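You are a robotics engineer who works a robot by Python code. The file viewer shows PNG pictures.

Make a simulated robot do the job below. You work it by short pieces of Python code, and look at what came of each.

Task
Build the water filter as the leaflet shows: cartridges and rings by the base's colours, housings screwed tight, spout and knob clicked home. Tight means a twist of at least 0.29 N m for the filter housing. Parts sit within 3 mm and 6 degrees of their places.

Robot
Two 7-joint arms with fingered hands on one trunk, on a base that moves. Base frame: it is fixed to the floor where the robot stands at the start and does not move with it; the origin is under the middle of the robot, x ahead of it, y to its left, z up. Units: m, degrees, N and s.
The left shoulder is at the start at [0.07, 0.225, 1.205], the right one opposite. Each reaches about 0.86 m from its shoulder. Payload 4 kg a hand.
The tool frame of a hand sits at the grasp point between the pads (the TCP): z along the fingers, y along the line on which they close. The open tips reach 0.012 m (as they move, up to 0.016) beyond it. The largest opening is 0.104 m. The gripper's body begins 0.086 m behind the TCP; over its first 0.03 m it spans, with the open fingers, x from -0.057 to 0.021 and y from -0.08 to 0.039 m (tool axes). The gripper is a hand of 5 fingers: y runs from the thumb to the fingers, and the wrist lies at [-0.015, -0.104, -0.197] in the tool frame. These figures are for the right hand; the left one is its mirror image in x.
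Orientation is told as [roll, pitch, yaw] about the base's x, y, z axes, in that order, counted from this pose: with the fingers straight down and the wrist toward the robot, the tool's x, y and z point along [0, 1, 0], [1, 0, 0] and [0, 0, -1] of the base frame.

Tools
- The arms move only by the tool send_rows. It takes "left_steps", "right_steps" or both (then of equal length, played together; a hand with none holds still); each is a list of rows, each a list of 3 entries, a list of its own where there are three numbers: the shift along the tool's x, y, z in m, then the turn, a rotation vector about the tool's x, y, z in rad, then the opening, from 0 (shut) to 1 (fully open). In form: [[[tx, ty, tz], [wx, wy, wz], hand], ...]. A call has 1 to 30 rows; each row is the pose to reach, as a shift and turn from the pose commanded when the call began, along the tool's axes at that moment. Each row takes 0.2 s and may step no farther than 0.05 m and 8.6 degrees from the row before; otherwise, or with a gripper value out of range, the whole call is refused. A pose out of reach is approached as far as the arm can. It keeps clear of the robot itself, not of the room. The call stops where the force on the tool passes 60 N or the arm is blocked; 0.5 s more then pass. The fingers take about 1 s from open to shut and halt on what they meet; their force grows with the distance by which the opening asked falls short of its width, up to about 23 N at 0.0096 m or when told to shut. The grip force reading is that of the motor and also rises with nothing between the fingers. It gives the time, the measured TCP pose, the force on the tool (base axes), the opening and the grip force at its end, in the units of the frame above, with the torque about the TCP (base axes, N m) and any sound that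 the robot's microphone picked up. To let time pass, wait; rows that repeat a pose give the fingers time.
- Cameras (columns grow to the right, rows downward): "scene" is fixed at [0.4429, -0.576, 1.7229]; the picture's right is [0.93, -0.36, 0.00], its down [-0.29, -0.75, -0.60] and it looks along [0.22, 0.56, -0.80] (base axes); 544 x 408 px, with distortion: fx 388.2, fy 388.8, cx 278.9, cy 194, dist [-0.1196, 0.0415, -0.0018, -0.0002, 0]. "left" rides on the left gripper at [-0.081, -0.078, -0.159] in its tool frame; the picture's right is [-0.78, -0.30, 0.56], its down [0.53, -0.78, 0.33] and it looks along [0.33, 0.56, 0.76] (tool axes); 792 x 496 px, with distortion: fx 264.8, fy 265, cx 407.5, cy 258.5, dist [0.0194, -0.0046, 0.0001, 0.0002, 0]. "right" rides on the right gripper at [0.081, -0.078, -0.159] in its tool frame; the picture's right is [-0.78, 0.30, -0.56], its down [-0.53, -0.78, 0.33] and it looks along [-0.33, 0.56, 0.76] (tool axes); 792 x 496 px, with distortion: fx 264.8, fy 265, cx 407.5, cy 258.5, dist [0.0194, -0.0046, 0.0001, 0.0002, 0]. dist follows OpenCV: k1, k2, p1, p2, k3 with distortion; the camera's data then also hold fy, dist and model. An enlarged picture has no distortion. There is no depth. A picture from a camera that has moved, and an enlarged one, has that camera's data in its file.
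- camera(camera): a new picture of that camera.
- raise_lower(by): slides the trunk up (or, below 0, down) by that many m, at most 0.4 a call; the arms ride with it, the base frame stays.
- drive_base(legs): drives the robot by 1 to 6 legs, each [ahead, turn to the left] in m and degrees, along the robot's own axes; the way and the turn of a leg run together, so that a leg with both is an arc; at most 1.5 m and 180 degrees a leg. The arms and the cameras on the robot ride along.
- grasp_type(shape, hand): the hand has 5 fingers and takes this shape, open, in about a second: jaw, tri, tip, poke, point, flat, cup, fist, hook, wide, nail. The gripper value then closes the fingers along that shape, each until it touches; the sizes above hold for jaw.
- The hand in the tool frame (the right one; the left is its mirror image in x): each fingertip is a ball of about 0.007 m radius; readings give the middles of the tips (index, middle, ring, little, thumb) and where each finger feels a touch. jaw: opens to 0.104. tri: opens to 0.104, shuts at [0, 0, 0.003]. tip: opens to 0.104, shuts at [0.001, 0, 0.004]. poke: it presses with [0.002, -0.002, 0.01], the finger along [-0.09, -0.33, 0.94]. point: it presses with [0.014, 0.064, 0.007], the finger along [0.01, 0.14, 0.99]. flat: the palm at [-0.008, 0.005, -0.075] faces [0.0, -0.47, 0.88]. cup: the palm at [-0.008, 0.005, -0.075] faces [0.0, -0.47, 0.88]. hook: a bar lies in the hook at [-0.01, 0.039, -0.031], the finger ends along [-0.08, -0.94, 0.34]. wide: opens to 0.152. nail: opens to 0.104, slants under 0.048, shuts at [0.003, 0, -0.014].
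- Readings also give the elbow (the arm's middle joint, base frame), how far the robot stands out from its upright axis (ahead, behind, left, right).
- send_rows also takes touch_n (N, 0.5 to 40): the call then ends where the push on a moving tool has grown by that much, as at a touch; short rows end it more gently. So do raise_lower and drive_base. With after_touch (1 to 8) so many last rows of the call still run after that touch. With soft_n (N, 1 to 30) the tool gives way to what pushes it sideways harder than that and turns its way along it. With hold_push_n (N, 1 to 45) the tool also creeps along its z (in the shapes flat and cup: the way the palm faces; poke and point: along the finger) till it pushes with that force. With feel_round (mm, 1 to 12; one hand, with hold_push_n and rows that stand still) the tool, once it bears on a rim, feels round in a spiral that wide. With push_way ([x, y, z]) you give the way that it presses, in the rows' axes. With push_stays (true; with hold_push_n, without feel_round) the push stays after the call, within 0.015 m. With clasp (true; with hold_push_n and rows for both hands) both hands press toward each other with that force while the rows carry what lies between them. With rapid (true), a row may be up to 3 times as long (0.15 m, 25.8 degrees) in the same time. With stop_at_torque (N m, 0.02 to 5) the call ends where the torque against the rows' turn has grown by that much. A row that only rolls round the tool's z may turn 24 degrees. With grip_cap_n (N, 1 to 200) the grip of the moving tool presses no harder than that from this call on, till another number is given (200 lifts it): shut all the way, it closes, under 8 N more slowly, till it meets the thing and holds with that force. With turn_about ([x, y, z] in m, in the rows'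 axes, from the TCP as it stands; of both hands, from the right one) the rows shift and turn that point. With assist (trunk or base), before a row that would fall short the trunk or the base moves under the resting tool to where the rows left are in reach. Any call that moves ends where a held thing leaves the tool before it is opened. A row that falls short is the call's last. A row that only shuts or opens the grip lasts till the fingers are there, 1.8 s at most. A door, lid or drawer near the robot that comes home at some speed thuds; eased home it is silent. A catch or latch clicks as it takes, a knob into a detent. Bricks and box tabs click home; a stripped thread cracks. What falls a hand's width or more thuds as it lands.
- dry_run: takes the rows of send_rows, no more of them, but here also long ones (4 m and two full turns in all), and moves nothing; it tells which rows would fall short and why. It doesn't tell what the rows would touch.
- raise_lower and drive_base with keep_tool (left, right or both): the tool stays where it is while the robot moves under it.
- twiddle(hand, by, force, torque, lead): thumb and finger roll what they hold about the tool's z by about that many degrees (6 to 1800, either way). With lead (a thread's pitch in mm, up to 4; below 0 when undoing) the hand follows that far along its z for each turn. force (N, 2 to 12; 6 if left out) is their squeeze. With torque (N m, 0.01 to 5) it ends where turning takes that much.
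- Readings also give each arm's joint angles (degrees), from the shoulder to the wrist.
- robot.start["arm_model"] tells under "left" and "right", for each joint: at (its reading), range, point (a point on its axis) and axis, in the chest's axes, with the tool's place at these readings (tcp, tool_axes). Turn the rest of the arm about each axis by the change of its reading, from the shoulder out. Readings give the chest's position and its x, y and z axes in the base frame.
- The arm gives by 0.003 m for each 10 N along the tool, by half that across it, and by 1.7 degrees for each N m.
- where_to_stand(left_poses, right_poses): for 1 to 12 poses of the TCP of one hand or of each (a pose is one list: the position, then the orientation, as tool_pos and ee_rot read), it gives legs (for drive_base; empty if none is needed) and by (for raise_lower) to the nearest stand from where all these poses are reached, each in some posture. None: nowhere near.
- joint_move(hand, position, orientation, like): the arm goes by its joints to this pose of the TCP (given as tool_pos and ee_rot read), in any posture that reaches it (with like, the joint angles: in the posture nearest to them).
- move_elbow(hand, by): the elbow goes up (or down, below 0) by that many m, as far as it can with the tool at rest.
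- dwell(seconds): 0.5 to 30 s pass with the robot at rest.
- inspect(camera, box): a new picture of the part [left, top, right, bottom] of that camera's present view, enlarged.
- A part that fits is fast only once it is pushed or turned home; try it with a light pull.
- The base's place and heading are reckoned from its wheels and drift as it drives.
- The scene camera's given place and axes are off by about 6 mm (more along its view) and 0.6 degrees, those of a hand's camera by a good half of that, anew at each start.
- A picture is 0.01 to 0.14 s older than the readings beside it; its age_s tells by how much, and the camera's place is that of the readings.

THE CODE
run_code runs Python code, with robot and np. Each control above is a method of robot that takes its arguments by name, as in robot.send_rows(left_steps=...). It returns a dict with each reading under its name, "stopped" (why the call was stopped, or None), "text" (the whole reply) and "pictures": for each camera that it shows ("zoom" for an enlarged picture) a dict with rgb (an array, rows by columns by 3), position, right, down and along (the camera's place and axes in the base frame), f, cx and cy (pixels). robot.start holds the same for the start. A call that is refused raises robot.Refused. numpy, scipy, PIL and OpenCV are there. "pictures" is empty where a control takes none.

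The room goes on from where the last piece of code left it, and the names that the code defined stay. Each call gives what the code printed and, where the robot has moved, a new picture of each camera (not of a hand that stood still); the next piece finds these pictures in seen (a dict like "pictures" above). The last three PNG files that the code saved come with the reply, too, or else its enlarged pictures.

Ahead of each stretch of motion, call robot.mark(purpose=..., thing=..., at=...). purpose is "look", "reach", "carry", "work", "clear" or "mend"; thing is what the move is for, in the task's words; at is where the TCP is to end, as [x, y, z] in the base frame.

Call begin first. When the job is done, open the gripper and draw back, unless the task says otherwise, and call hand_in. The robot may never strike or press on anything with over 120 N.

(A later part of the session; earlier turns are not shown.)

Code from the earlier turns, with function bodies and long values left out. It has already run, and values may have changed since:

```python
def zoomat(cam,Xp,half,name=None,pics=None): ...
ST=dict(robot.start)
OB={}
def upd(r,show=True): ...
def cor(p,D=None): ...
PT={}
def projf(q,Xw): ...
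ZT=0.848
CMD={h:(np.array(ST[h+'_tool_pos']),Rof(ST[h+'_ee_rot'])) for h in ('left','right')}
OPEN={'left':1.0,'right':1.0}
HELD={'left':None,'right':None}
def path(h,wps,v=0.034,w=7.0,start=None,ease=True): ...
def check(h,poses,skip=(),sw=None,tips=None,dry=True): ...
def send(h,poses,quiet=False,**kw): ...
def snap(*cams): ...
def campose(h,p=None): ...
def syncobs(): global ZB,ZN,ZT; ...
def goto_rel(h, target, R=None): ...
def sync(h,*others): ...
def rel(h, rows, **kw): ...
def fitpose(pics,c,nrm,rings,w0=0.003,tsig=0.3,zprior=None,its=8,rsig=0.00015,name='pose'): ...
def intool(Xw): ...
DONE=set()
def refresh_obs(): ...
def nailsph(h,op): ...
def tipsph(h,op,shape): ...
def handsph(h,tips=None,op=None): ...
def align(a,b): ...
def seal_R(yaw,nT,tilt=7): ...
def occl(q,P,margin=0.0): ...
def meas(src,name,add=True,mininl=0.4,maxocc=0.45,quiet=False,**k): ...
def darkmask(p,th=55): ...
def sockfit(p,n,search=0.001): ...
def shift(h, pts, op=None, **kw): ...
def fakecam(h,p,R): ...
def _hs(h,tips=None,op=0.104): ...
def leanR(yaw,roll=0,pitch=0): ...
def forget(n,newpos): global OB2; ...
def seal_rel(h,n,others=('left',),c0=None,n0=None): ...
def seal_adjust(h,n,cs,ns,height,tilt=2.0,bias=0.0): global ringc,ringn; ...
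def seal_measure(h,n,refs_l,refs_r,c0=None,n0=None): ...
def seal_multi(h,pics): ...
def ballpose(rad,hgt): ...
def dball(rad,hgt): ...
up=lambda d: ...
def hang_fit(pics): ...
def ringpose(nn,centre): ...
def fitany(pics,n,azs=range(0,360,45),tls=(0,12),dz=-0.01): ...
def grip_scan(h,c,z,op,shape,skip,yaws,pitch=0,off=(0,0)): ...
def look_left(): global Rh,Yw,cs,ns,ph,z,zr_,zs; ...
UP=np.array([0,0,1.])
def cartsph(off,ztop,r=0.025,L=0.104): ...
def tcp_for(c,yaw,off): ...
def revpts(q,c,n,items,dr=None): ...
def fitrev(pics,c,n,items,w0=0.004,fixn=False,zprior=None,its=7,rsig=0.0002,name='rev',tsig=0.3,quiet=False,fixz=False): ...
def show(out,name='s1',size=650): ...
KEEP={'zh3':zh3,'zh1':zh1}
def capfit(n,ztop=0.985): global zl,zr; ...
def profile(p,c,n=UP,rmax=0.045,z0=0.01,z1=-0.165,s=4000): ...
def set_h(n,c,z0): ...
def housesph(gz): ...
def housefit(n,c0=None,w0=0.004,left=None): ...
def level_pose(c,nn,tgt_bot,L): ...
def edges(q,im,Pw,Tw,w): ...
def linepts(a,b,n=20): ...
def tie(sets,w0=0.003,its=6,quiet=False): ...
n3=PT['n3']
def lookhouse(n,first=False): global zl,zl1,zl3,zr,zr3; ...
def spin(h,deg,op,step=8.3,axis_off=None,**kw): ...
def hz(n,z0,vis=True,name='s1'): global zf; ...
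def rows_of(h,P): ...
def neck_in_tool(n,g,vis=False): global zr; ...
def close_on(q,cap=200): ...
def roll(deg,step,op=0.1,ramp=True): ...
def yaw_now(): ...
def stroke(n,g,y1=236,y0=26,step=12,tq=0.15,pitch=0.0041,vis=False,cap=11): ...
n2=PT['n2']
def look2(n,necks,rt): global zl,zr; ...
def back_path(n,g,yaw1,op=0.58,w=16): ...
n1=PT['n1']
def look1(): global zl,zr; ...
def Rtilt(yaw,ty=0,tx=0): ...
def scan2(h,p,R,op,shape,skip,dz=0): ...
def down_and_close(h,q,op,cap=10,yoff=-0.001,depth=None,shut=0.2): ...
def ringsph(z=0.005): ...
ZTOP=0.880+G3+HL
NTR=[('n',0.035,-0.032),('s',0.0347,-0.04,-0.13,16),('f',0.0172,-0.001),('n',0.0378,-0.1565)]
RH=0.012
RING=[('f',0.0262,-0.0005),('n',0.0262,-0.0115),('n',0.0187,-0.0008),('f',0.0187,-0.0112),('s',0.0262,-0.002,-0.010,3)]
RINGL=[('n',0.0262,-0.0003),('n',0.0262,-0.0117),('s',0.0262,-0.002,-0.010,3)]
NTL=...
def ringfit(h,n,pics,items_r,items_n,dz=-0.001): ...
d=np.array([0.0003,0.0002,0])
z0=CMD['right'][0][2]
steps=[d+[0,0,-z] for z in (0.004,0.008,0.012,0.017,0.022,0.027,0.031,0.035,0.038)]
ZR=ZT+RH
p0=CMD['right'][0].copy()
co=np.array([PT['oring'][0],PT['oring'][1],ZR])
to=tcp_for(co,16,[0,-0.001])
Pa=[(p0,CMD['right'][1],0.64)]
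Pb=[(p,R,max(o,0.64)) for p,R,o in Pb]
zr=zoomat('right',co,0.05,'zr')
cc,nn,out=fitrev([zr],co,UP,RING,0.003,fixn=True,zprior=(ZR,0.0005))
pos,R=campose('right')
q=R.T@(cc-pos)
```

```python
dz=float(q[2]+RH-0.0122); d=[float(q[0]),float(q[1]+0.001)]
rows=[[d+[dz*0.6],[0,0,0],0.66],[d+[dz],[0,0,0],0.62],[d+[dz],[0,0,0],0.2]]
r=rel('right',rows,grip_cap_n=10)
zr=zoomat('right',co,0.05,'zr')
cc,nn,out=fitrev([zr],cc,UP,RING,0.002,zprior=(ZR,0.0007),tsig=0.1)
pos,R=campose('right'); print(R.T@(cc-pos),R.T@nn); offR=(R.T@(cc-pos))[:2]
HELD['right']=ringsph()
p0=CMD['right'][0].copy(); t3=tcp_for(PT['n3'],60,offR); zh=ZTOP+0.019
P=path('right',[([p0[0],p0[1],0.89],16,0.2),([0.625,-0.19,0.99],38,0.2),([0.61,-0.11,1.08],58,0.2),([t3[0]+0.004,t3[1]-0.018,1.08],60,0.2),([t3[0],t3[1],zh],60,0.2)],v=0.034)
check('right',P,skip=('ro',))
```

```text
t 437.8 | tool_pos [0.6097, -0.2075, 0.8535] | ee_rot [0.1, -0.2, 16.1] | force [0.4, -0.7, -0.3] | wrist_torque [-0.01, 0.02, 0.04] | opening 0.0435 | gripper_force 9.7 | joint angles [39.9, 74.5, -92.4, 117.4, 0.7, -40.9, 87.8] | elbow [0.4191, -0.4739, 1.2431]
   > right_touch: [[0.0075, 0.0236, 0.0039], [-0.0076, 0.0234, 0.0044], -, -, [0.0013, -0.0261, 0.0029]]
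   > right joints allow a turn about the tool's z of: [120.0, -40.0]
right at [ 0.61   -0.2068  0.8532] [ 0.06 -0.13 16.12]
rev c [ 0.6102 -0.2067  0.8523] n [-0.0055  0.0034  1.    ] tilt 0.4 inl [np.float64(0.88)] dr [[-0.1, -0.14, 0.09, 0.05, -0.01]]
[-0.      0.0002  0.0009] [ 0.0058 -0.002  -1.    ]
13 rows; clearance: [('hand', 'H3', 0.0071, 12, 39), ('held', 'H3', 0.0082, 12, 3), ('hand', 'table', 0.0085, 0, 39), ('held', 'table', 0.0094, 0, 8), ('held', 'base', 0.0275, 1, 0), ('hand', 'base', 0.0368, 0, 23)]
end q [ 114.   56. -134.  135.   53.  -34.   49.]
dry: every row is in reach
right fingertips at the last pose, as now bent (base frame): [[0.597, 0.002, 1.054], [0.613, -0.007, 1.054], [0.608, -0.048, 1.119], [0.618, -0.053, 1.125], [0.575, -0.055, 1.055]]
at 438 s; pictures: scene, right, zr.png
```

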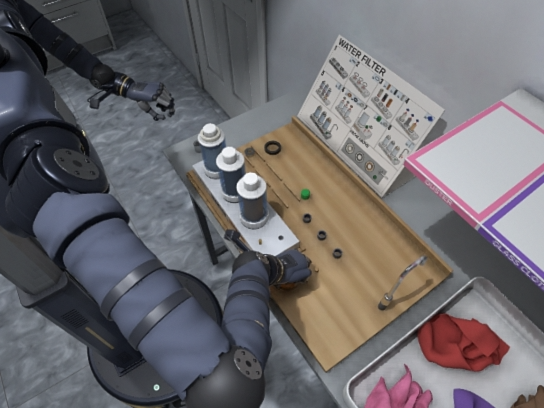

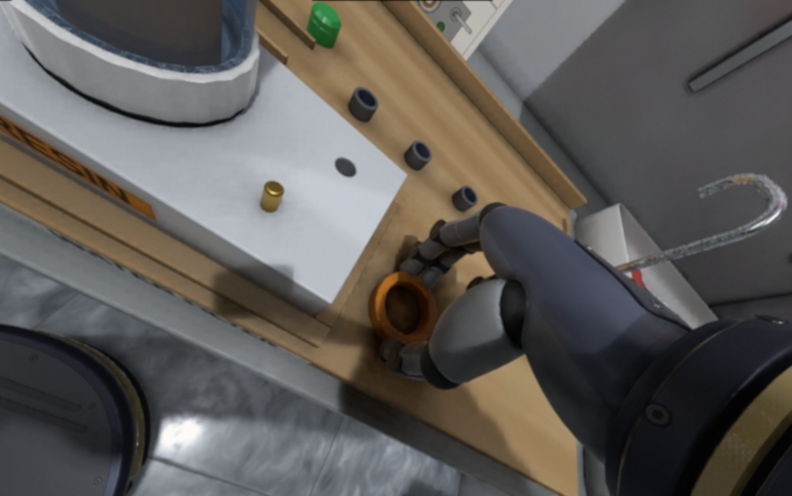

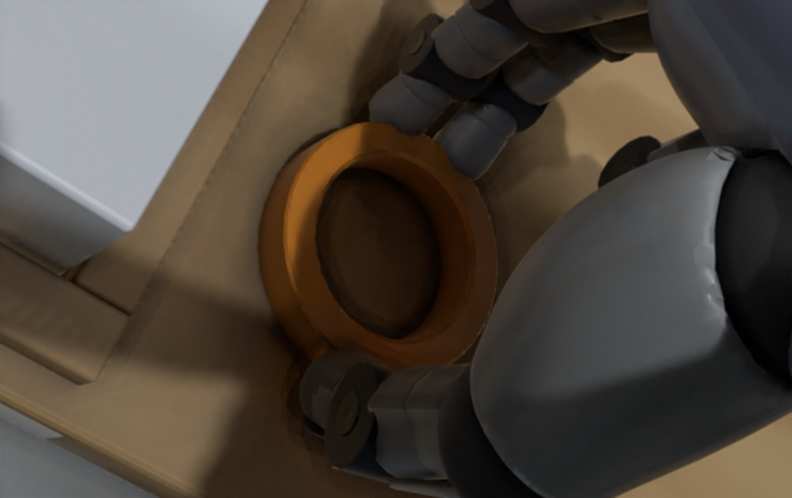

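```python
robot.mark(purpose='carry',thing='orange ring',at=[float(t3[0]),float(t3[1]),1.025])
r=send('right',P)
forget('oring',np.array([n3[0],n3[1],1.02])); DONE.add('ro'); OB.pop('ro',None)
sync('right','left')
zl=zoomat('left',[n3[0],n3[1],1.035],0.045,'zl'); zr=zoomat('right',[n3[0],n3[1],1.035],0.05,'zr')
ca,na,cb=ringfit('right','n3',[zl,zr],[RINGL,RING],[NTL,NTR],dz=0.0003)
```

```text
t 440.8 | tool_pos [0.5903, -0.0276, 1.0599] | ee_rot [0.4, 0.1, 60.0] | force [-0.6, -0.7, -0.3] | wrist_torque [0.01, 0.03, -0.01] | opening 0.0429 | gripper_force 9.7 | joint angles [68.3, 64.0, -81.2, 134.1, 59.7, -54.9, 28.0] | elbow [0.4973, -0.4325, 1.2668]
   > right_touch: [[0.0081, 0.0246, 0.0044], [-0.0067, 0.0233, 0.0037], -, -, [0.0012, -0.0258, 0.0029]]
   > right joints allow a turn about the tool's z of: [120.0, -210.0]
   cmd [ 0.5872 -0.0286  1.0593] [ 0.  0. 60.]
right at [ 0.5887 -0.0276  1.0589] [ 0.34 -0.1  60.07]
ring c [ 0.5893 -0.0277  1.0573] n [0.0027 0.0022 1.    ] tilt 0.2 inl [np.float64(0.71), np.float64(0.86)] dr [[-0.01, 0.01, 0.02], [-0.14, -0.12, 0.3, 0.33, 0.03]]
neck c [ 0.5866 -0.0292  1.0412] n [0. 0. 1.] tilt 0.0 inl [np.float64(0.39), np.float64(0.81)] dr [[-0.7, 0.02, 0.0, 0.0, -0.0], [0.39, 0.3, 0.14, 0.09]]
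ring bottom [ 0.5893 -0.0277  1.0453] neck top [ 0.5866 -0.0292  1.0412] d(mm) [-2.62 -1.52 -4.17] in tool [-0.0006  0.0002  0.0015] [ 0.005  0.005 -1.   ]
at 441 s; pictures: scene, right, zl.png, zr.png, s1.png
```

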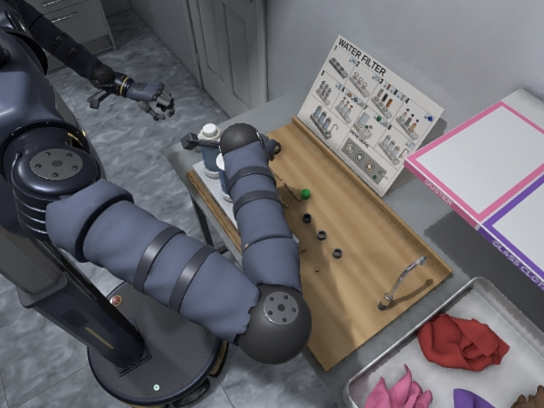

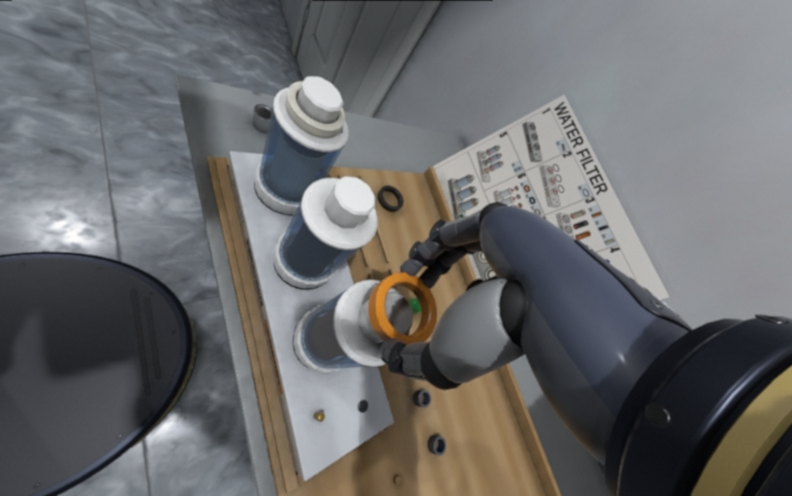

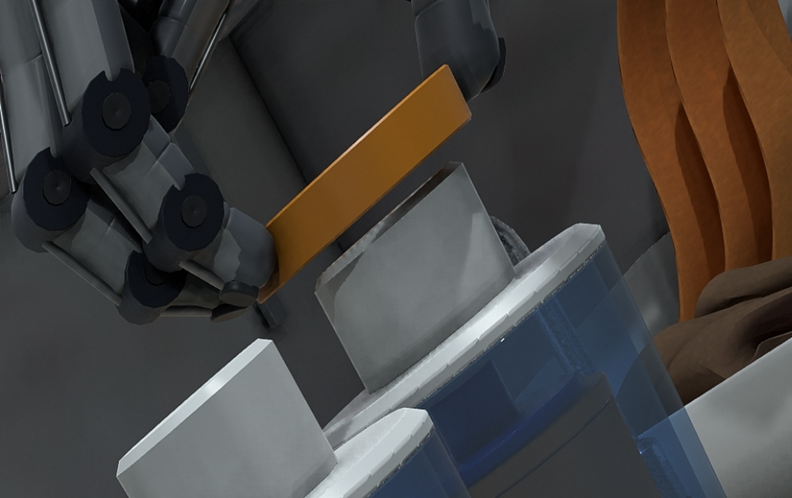

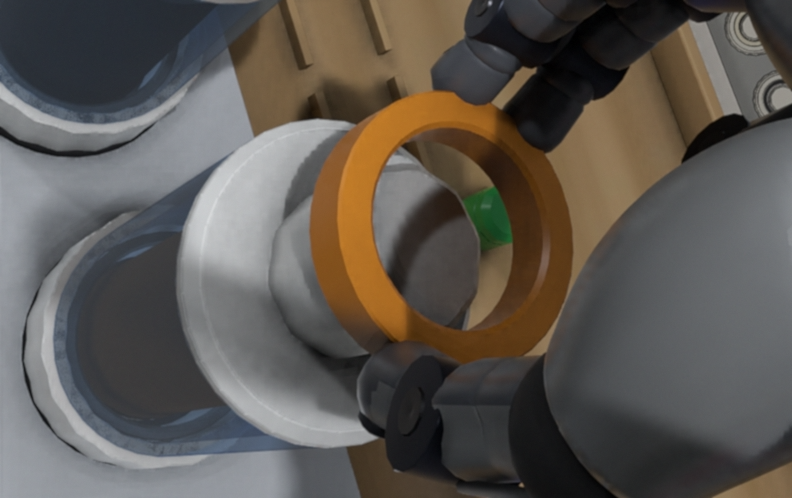

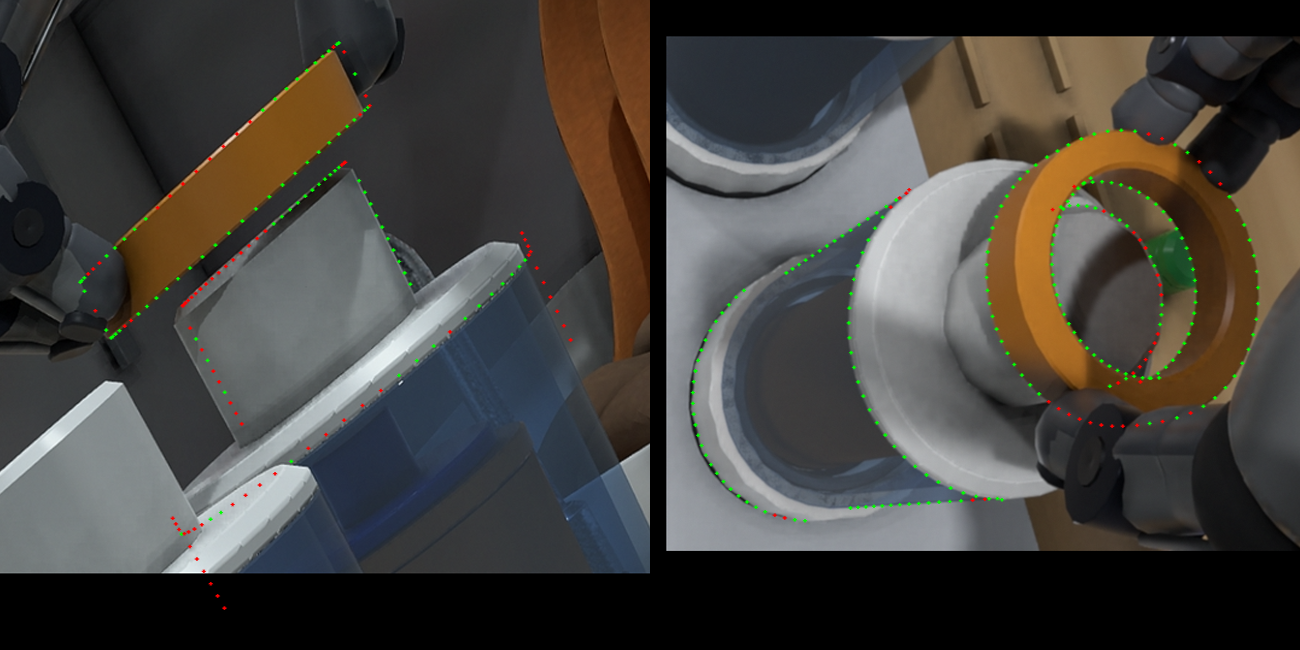

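```python
d=np.array([-0.0025,-0.0013,0]); z0=CMD['right'][0][2]
steps=[d+[0,0,-z] for z in (0.001,0.004,0.008,0.013,0.018,0.023,0.028,0.032,0.036)]
r=shift('right',steps,touch_n=4.5)
print('went down',z0-CMD['right'][0][2])
snap('left')
zl=zoomat('left',[n3[0],n3[1],1.025],0.045,'zl'); zr=zoomat('right',[n3[0],n3[1],1.025],0.05,'zr')
```

```text
STOPPED: stopped in row 9 (right hand): the force on the tool changed by as much as was asked; the commanded pose now lies on the row's line, as far along as the tool got
t 443.2 | tool_pos [0.5878, -0.0303, 1.0279] | ee_rot [0.4, 0.1, 60.0] | force [0.3, 0.8, 1.9] | wrist_torque [-0.03, 0.0, 0.02] | opening 0.0433 | gripper_force 9.9 | joint angles [63.7, 63.8, -83.0, 132.8, 53.9, -51.7, 28.5] | elbow [0.4883, -0.4335, 1.2567]
   > right_touch: [[0.007, 0.024, 0.0043], [-0.0067, 0.0247, 0.0036], -, -, [0.0014, -0.0266, 0.0027]]
   > right joints allow a turn about the tool's z of: [120.0, -210.0]
   > stopped in row 9 (right hand): the force on the tool changed by as much as was asked; the commanded pose now lies on the row's line, as far along as the tool got
right at [ 0.5863 -0.0287  1.0262] [ 0.29 -0.09 59.98]
went down 0.03265319271736766
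at 443 s; pictures: scene, right, zl.png, zr.png
```

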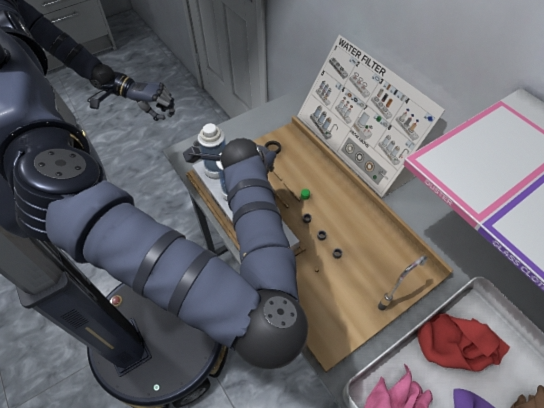

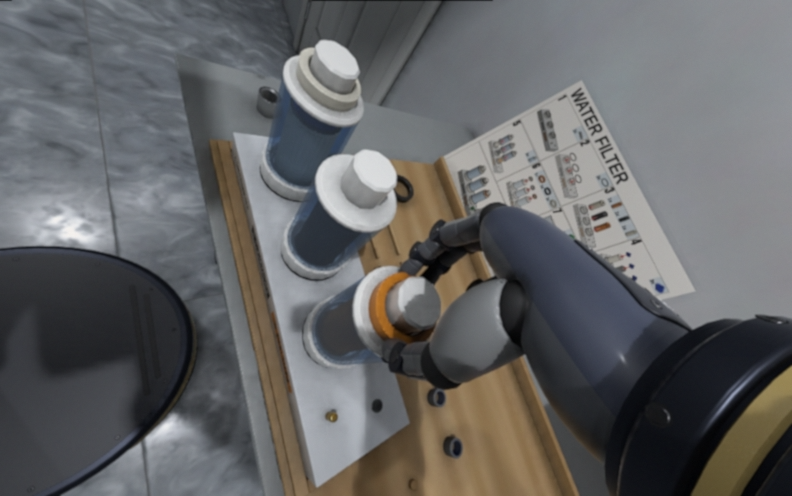

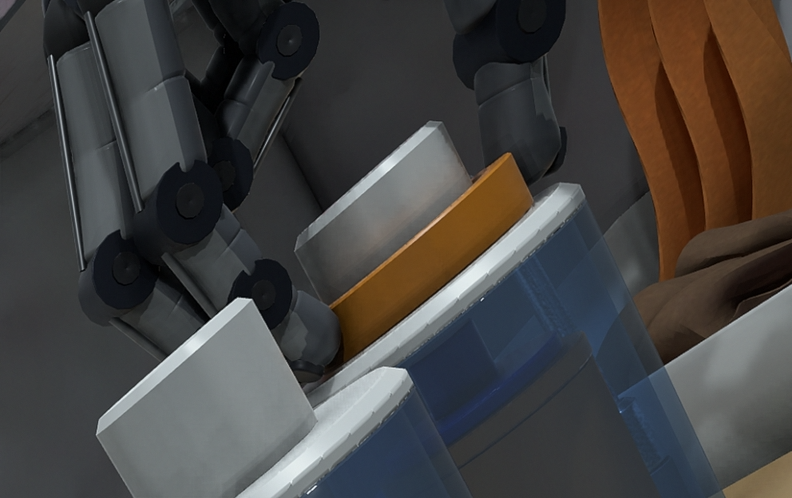

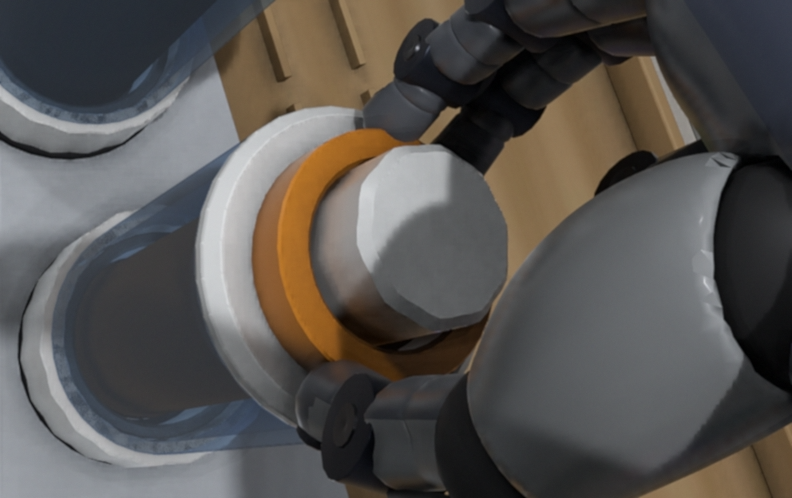

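```python
HELD['right']=None
OB['H3'].append(('c',PT['n3'].copy(),0.0263,ZTOP-0.027,ZTOP-0.015))
p0=CMD['right'][0].copy(); kn=PT['knob']
Pa=[(p0,CMD['right'][1],0.64)]
Pr=path('right',[([p0[0]+0.002,p0[1],1.066],60,0.64),([0.66,-0.015,1.075],72,0.55),([kn[0]-0.005,kn[1],1.05],88,0.44)],v=0.026)
Pr=[(p,R,0.64 if i<2 else o) for i,(p,R,o) in enumerate(Pr)]
check('right',Pa+Pr)
CMD['left']=campose('left'); OPEN['left']=1.0
cb0=np.array([0.730,0.2181,ZR]); tl=tcp_for(cb0,-70,[0,-0.001])
Pl=path('left',[([0.58,0.325,0.975],[0,-15,-52],0.8),([tl[0]-0.025,tl[1]+0.02,0.93],-68,0.68),([tl[0],tl[1],0.89],-70,0.68),([tl[0],tl[1],0.864],-70,0.68)],v=0.034)
tips0=[[-0.009,0.0583,0.0032],[0.0098,0.0532,0.0058],[0.025,-0.0072,-0.0555],[0.0369,-0.0084,-0.0624],[-0.0003,-0.0593,0.0023]]
check('left',Pl,skip=('rb',),tips=tips0)
print(len(Pr),len(Pl))
```

```text
11 rows; clearance: [('hand', 'H3', 0.0025, 0, 39), ('hand', 'H2', 0.0286, 0, 25), ('hand', 'cap3', 0.0297, 0, 25), ('arm', 'shelf', 0.0851, 10, 12), ('hand', 'orange', 0.0967, 6, 32), ('hand', 'shelf', 0.1052, 10, 0)]
end q [ 78.  44. -86.  86. 105. -55. -40.]
dry: every row is in reach
right fingertips at the last pose, as now bent (base frame): [[0.74, 0.04, 1.047], [0.758, 0.04, 1.047], [0.773, 0.005, 1.116], [0.785, 0.004, 1.122], [0.747, -0.02, 1.048]]
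13 rows; clearance: [('hand', 'table', 0.012, 12, 25), ('hand', 'rails', 0.0346, 12, 32), ('hand', 'collar', 0.043, 12, 32), ('hand', 'H1', 0.0845, 3, 25), ('hand', 'cup', 0.0878, 2, 32), ('hand', 'white', 0.0952, 3, 25)]
end q [  78.   14. -129.   49.  161.  -37.  -88.]
dry: every row is in reach
left fingertips at the last pose, as now bent (base frame): [[0.732, 0.202, 0.876], [0.736, 0.224, 0.911], [0.75, 0.233, 0.918], [0.76, 0.237, 0.925], [0.721, 0.23, 0.878]]
10 13
at 443 s; pictures: scene
```

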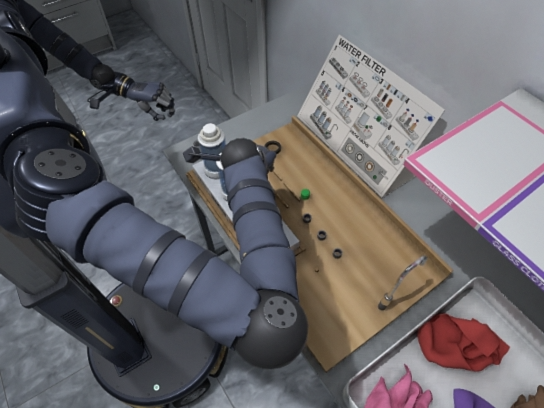

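```python
robot.mark(purpose='clear',thing='orange ring',at=[float(p0[0]),float(p0[1]),1.066])
send('right',Pa,quiet=True)
robot.mark(purpose='reach',thing='black ring',at=[float(tl[0]),float(tl[1]),0.853])
r=robot.grasp_type(shape='tri',hand='left'); upd(r,False)
Pl2=[(p,R,min(0.95,max(o,0.68)) if i>0 else 0.95) for i,(p,R,o) in enumerate(Pl)]
rl=rows_of('left',Pl2); rr=rows_of('right',Pr); rr+= [rr[-1]]*(len(rl)-len(rr))
r=robot.send_rows(left_steps=rl,right_steps=rr); upd(r,False); print(r['stopped'])
OPEN['left']=rl[-1][2]; OPEN['right']=rr[-1][2]
sync('right'); sync('left')
print(ST['left_tool_pos'],ST['left_ee_rot'],ST['left_elbow'],ST['left_fingertips'])
zl=zoomat('left',cb0,0.05,'zl')
cc,nn,out=fitrev([zl],cb0,UP,RING,0.003,fixn=True,zprior=(ZR,0.0005)); show(out)
pos,R=campose('left'); q=R.T@(cc-pos); print(q)
KEEP['collarB']=zoomat('left',PT['collar'],0.04,'zc')
```

```text
None
right at [0.7474 0.0096 1.0508] [-0.09  0.23 88.08]
left at [0.7302 0.2153 0.8636] [ -0.23  -0.09 -69.59]
[0.7302, 0.2143, 0.8642] [-0.4, -0.1, -69.7] [0.4518, 0.4009, 1.2163] [[-0.0083, 0.0419, 0.004], [0.0085, 0.0428, 0.0042], [0.0249, -0.0073, -0.0551], [0.0364, -0.0076, -0.0624], [0.0003, -0.044, 0.0028]]
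rev c [0.7316 0.2185 0.8522] n [0. 0. 1.] tilt 0.0 inl [np.float64(0.95)] dr [[-0.24, -0.24, 0.14, 0.13, -0.15]]
[ 0.0025 -0.0025  0.0114]
at 449 s; pictures: scene, right, left, zl.png, s1.png, zc.png
```

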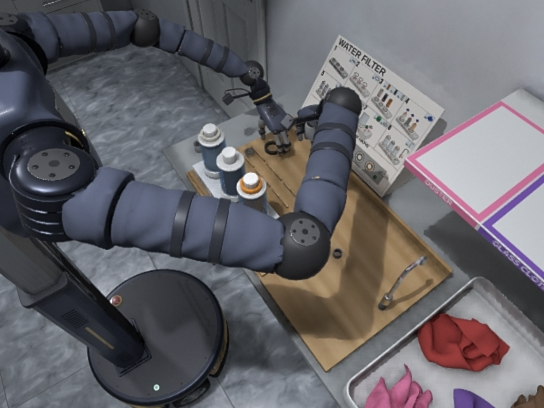

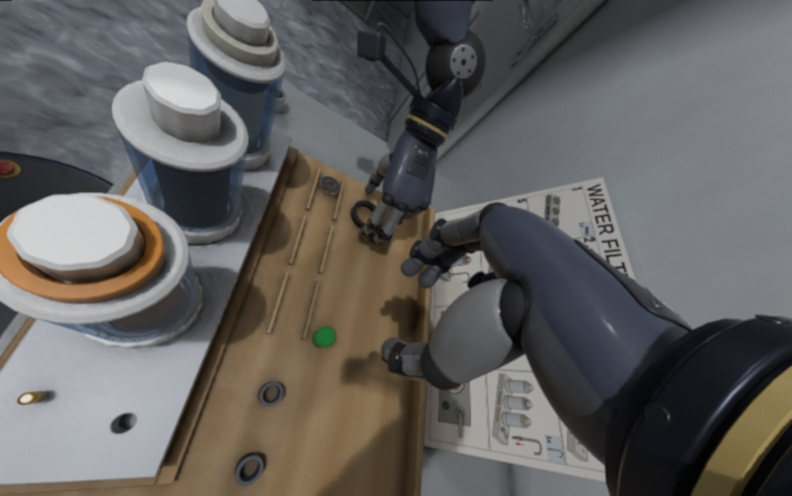

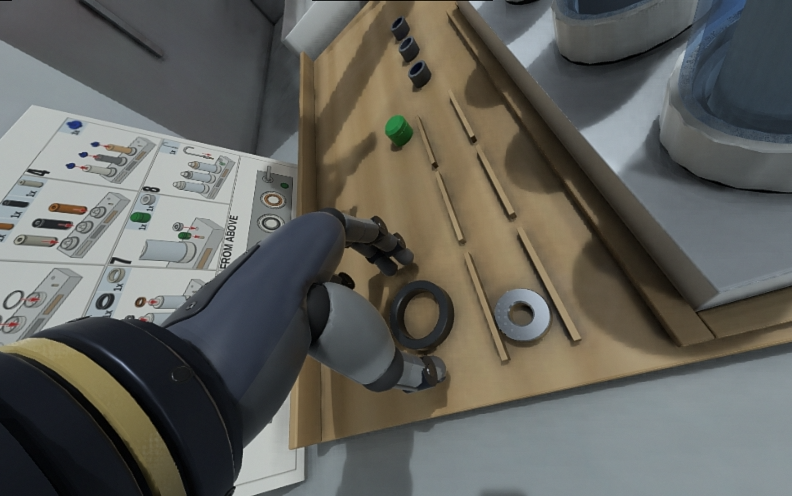

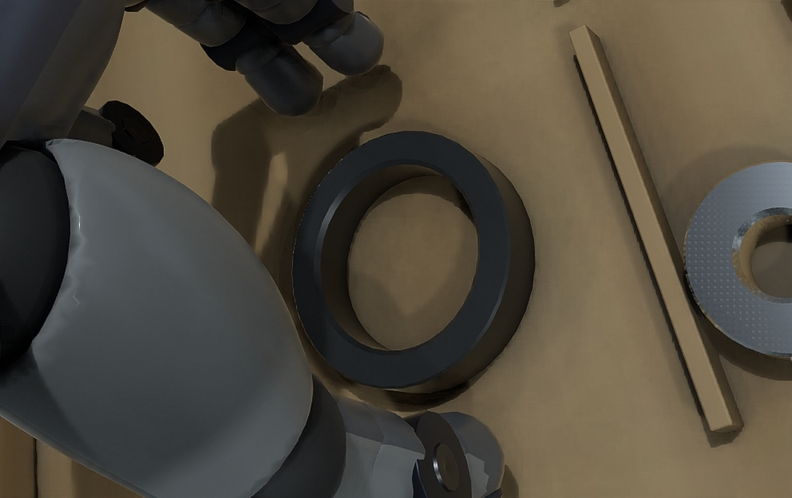

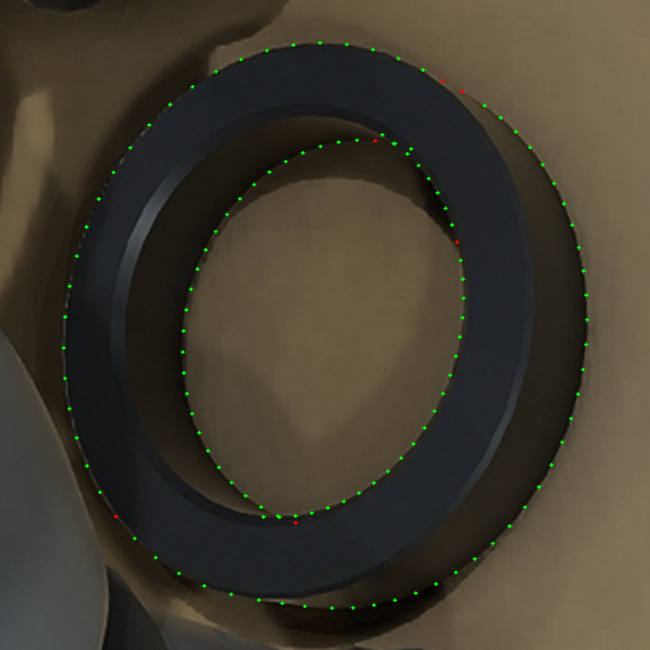

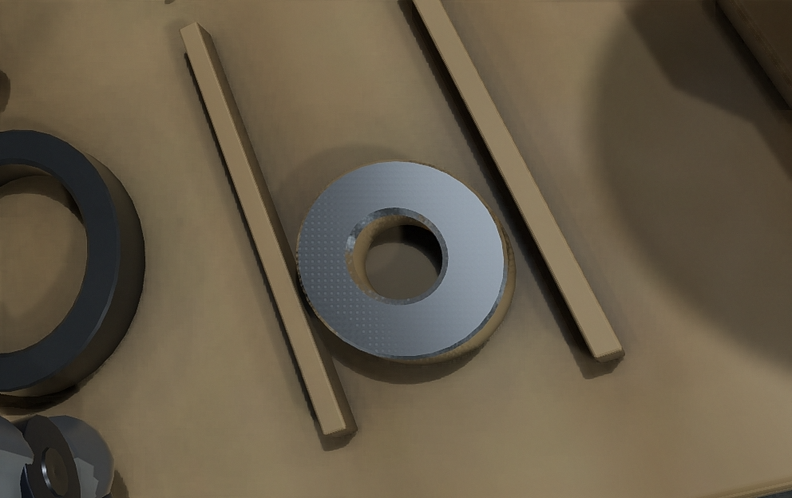

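```python
KEEP['knobL']=zoomat('left',PT['knob'],0.025,'zkl'); KEEP['knobR']=zoomat('right',PT['knob'],0.025,'zkr')
dz=float(q[2]+RH-0.0122); d=[float(q[0]),float(q[1]+0.001)]
rows=[[d+[dz*0.6],[0,0,0],0.66],[d+[dz],[0,0,0],0.62],[d+[dz],[0,0,0],0.2]]
r=rel('left',rows,grip_cap_n=10)
zl=zoomat('left',cb0,0.05,'zl')
cc,nn,out=fitrev([zl],cc,UP,RING,0.002,zprior=(ZR-0.0007,0.0007),tsig=0.1)
pos,R=campose('left'); print(R.T@(cc-pos),R.T@nn); offR=(R.T@(cc-pos))[:2]
HELD['left']=ringsph()
p0=CMD['left'][0].copy(); t2=tcp_for(PT['n2'],-62,offR); zh=ZTOP+0.021
P=path('left',[([p0[0],p0[1],0.89],-70,0.2),([0.70,0.185,1.0],-68,0.2),([0.64,0.115,1.085],-64,0.2),([t2[0]+0.015,t2[1]+0.008,1.085],-62,0.2),([t2[0],t2[1],zh],-62,0.2)],v=0.034)
check('left',P,skip=('rb',))
```

```text
t 450.4 | tool_pos [0.731, 0.2181, 0.8516] | ee_rot [-0.1, 0.0, -70.2] | force [0.2, 0.0, 2.6] | wrist_torque [-0.01, -0.02, 0.01] | opening 0.0442 | gripper_force 9.0 | joint angles [69.2, 16.5, -107.2, 46.6, -46.2, 42.8, 101.6] | elbow [0.4496, 0.3938, 1.2046]
   > left_touch: [[-0.008, 0.0226, 0.0057], [0.0099, 0.0232, 0.0071], -, -, [0.0016, -0.0286, 0.0039]]
   > left joints allow a turn about the tool's z of: [20.0, -30.0]
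left at [0.7318 0.2188 0.8517] [ -0.12  -0.02 -70.18]
rev c [0.7329 0.2186 0.8505] n [ 0.0482 -0.1849  0.9816] tilt 11.0 inl [np.float64(0.52)] dr [[-0.22, -0.19, -0.09, 0.07, -0.01]]
[0.001  0.0006 0.0012] [-0.0194  0.1906 -0.9815]
14 rows; clearance: [('hand', 'table', 0.0065, 0, 39), ('held', 'table', 0.0075, 0, 0), ('hand', 'H2', 0.009, 13, 39), ('held', 'H2', 0.01, 13, 1), ('held', 'rails', 0.0212, 0, 6), ('held', 'collar', 0.0315, 0, 7)]
end q [  96.   27. -109.  118.   72.  -38.   24.]
dry: every row is in reach
left fingertips at the last pose, as now bent (base frame): [[0.568, 0.042, 1.057], [0.584, 0.05, 1.058], [0.582, 0.087, 1.117], [0.592, 0.094, 1.123], [0.547, 0.099, 1.058]]
at 450 s; pictures: scene, left, zkl.png, zkr.png, zl.png
```

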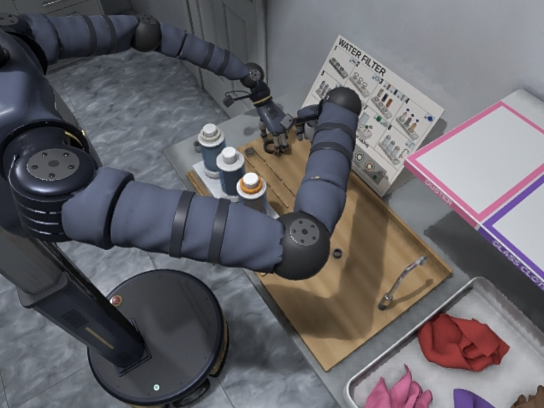

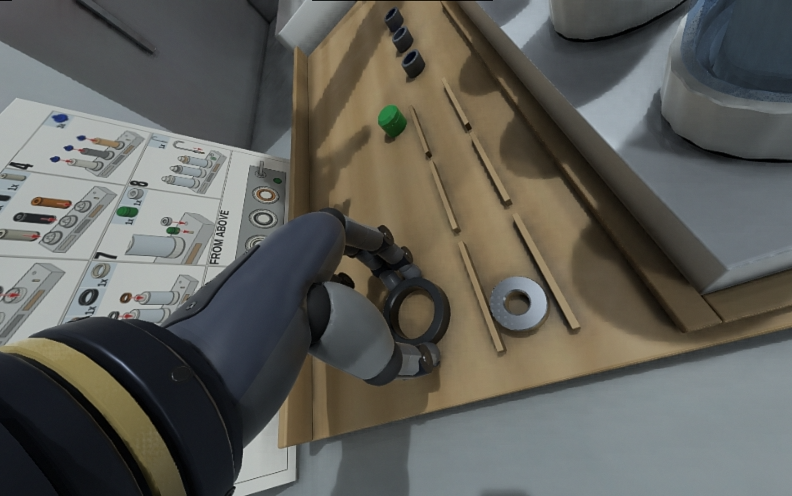

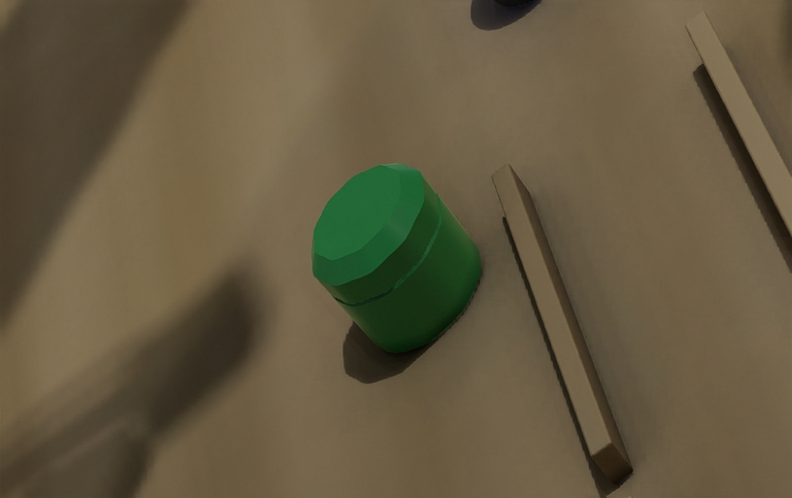

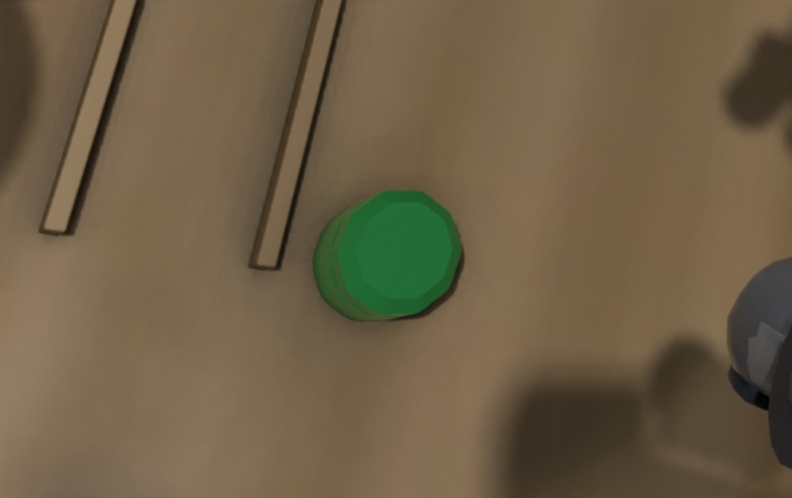

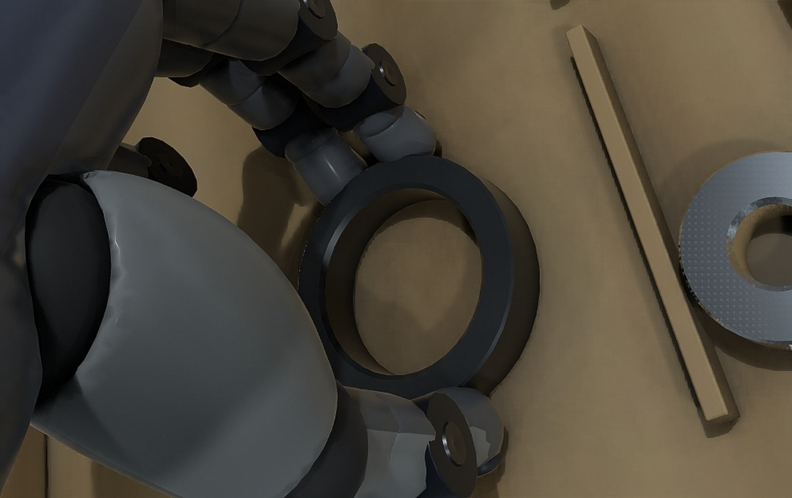

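```python
c0=pos+R@np.array([0.001,-0.0035,-0.0005])
cc,nn,out=fitrev([zl],c0,UP,RING,0.002,zprior=(ZR-0.0007,0.0007),tsig=0.1); show(out)
print(R.T@(cc-pos),R.T@nn); offR=(R.T@(cc-pos))[:2]
t2=tcp_for(PT['n2'],-62,offR)
P=path('left',[([p0[0],p0[1],0.89],-70,0.2),([0.70,0.185,1.0],-68,0.2),([0.64,0.115,1.085],-64,0.2),([t2[0]+0.015,t2[1]+0.008,1.085],-62,0.2),([t2[0],t2[1],zh],-62,0.2)],v=0.034)
```

```text
rev c [0.7315 0.2231 0.8509] n [-0.0024  0.0033  1.    ] tilt 0.2 inl [np.float64(0.85)] dr [[-0.18, -0.21, 0.12, 0.16, -0.11]]
[ 0.0012 -0.0041  0.0007] [-0.0032 -0.0036 -1.    ]
at 450 s; pictures: s1.png
```

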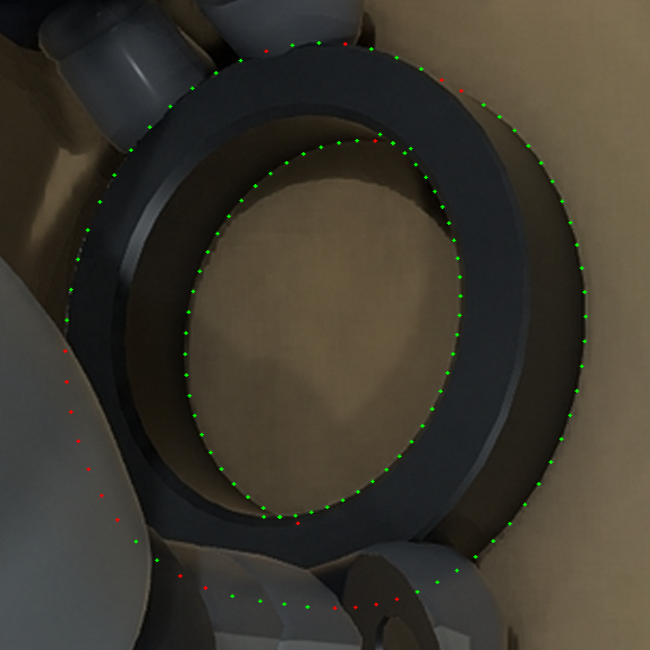

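```python
robot.mark(purpose='carry',thing='black ring',at=[float(t2[0]),float(t2[1]),1.025])
r=send('left',P)
forget('bring',np.array([n2[0],n2[1],1.02])); DONE.add('rb'); OB.pop('rb',None)
sync('left','right')
zl=zoomat('left',[n2[0],n2[1],1.035],0.05,'zl'); zr=zoomat('right',[n2[0],n2[1],1.035],0.05,'zr')
```

```text
t 453.7 | tool_pos [0.5655, 0.0673, 1.0611] | ee_rot [-0.2, 0.0, -61.9] | force [-0.6, 0.0, 0.8] | wrist_torque [0.02, -0.03, 0.0] | opening 0.042 | gripper_force 10.2 | joint angles [128.4, 1.7, -146.0, 117.1, -46.8, -5.6, 168.8] | elbow [0.4417, 0.3114, 1.5176]
   > left_touch: [[-0.008, 0.0216, 0.0037], [0.0078, 0.0231, 0.0039], -, -, [0.0012, -0.0271, 0.003]]
   > left joints allow a turn about the tool's z of: [360.0, 0.0]
   cmd [0.5655 0.0649 1.0613] [  0.   0. -62.]
left at [0.5645 0.0671 1.0598] [ -0.07   0.03 -61.97]
at 454 s; pictures: scene, left, zl.png, zr.png
```

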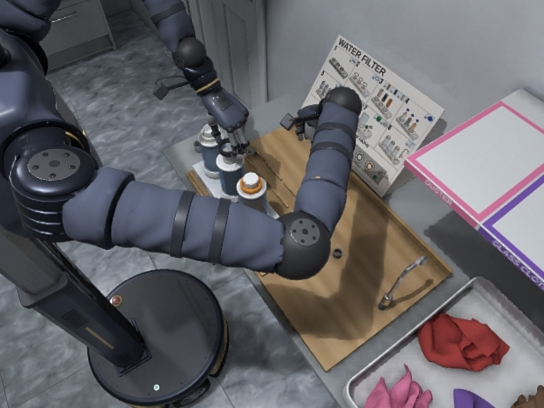

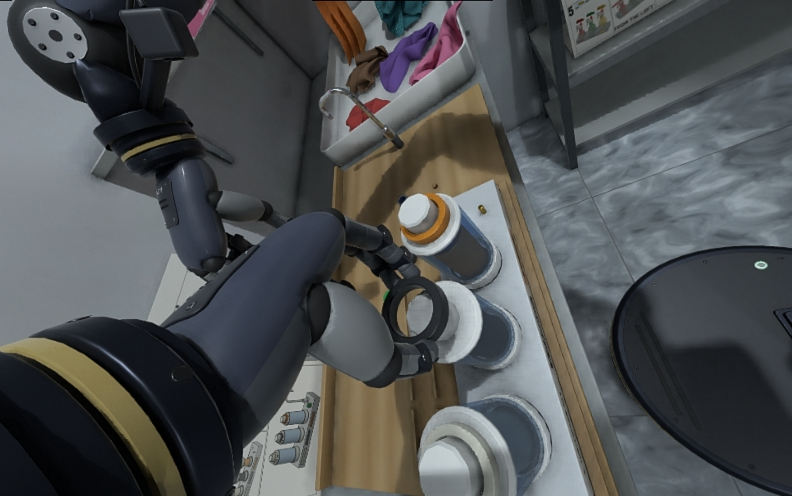

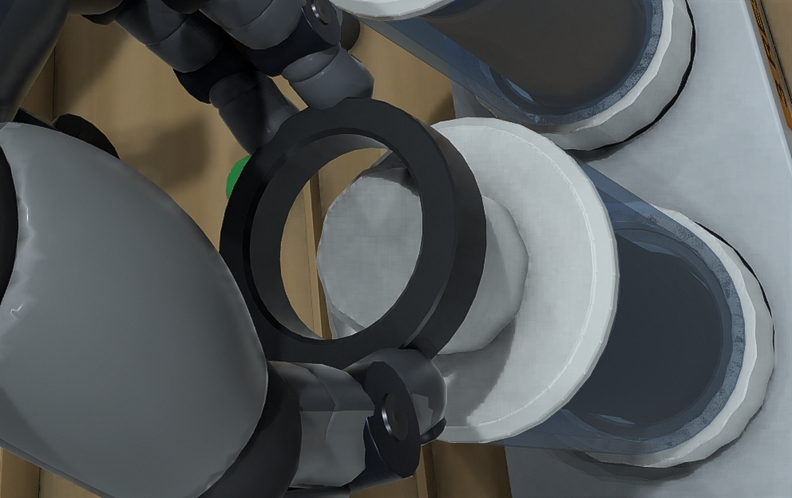

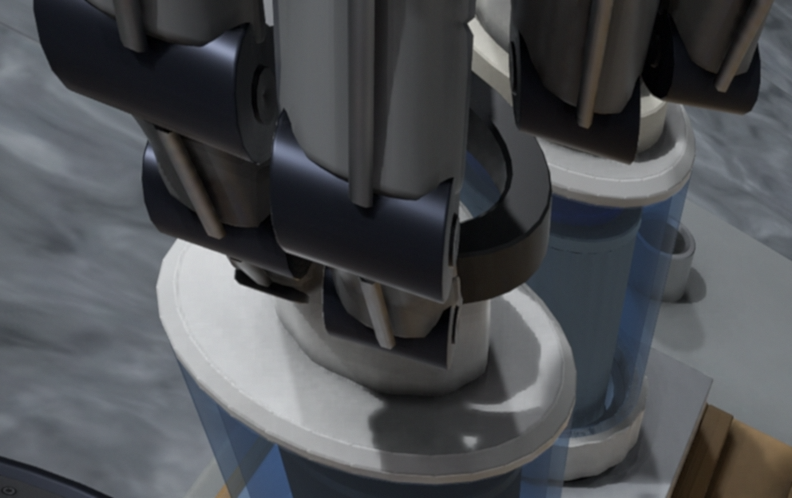

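```python
pos,R=campose('left'); c0=pos+R@np.r_[offR+[0,0.0015],0.0]
ca,na,oa=fitrev([zl],c0,UP,RING,0.003,rsig=0.0001,name='ring',tsig=0.1)
cb,nb,ob=fitrev([zl],[n2[0],n2[1],ZTOP+0.0008],UP,NTR,0.003,rsig=0.0002,name='neck',fixn=True,zprior=(ZTOP+0.0008,0.0007))
print('in tool',R.T@(ca-pos),'d',np.round((cb-(ca-na*RH))*1000,2))
cb2,_,ob2=fitrev([zr],cb,UP,[('a',0.035,-0.030),('n',0.035,-0.0328),('s',0.0176,-0.012,-0.024,6)],0.003,fixn=True,zprior=(cb[2],0.0003))
Pw,_,_=revpts(cor(zr),ca+(cb2-cb),na,RING[:2]+[('a',0.0262,-0.0005)])
o2=('',dict(p=zr,uv=np.vstack([projf(cor(zr),Pw),ob2[0][1]['uv']]),inl=np.r_[np.ones(len(Pw),bool),ob2[0][1]['inl']]))
show([('',dict(p=zl,uv=np.vstack([oa[0][1]['uv'],ob[0][1]['uv']]),inl=np.r_[oa[0][1]['inl'],ob[0][1]['inl']])),o2])
```

```text
ring c [0.5651 0.0699 1.0587] n [-0.0167 -0.0113  0.9998] tilt 1.2 inl [np.float64(0.85)] dr [[-0.05, -0.07, 0.12, 0.14, -0.03]]
neck c [0.5634 0.0696 1.0407] n [0. 0. 1.] tilt 0.0 inl [np.float64(0.77)] dr [[0.05, 0.12, 0.08, -0.24]]
in tool [ 0.0019 -0.0022  0.001 ] d [-1.92 -0.43 -6.03]
rev c [0.5634 0.0675 1.0409] n [0. 0. 1.] tilt 0.0 inl [np.float64(0.82)] dr [[0.11, 0.08, 0.03]]
at 454 s; pictures: s1.png
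```

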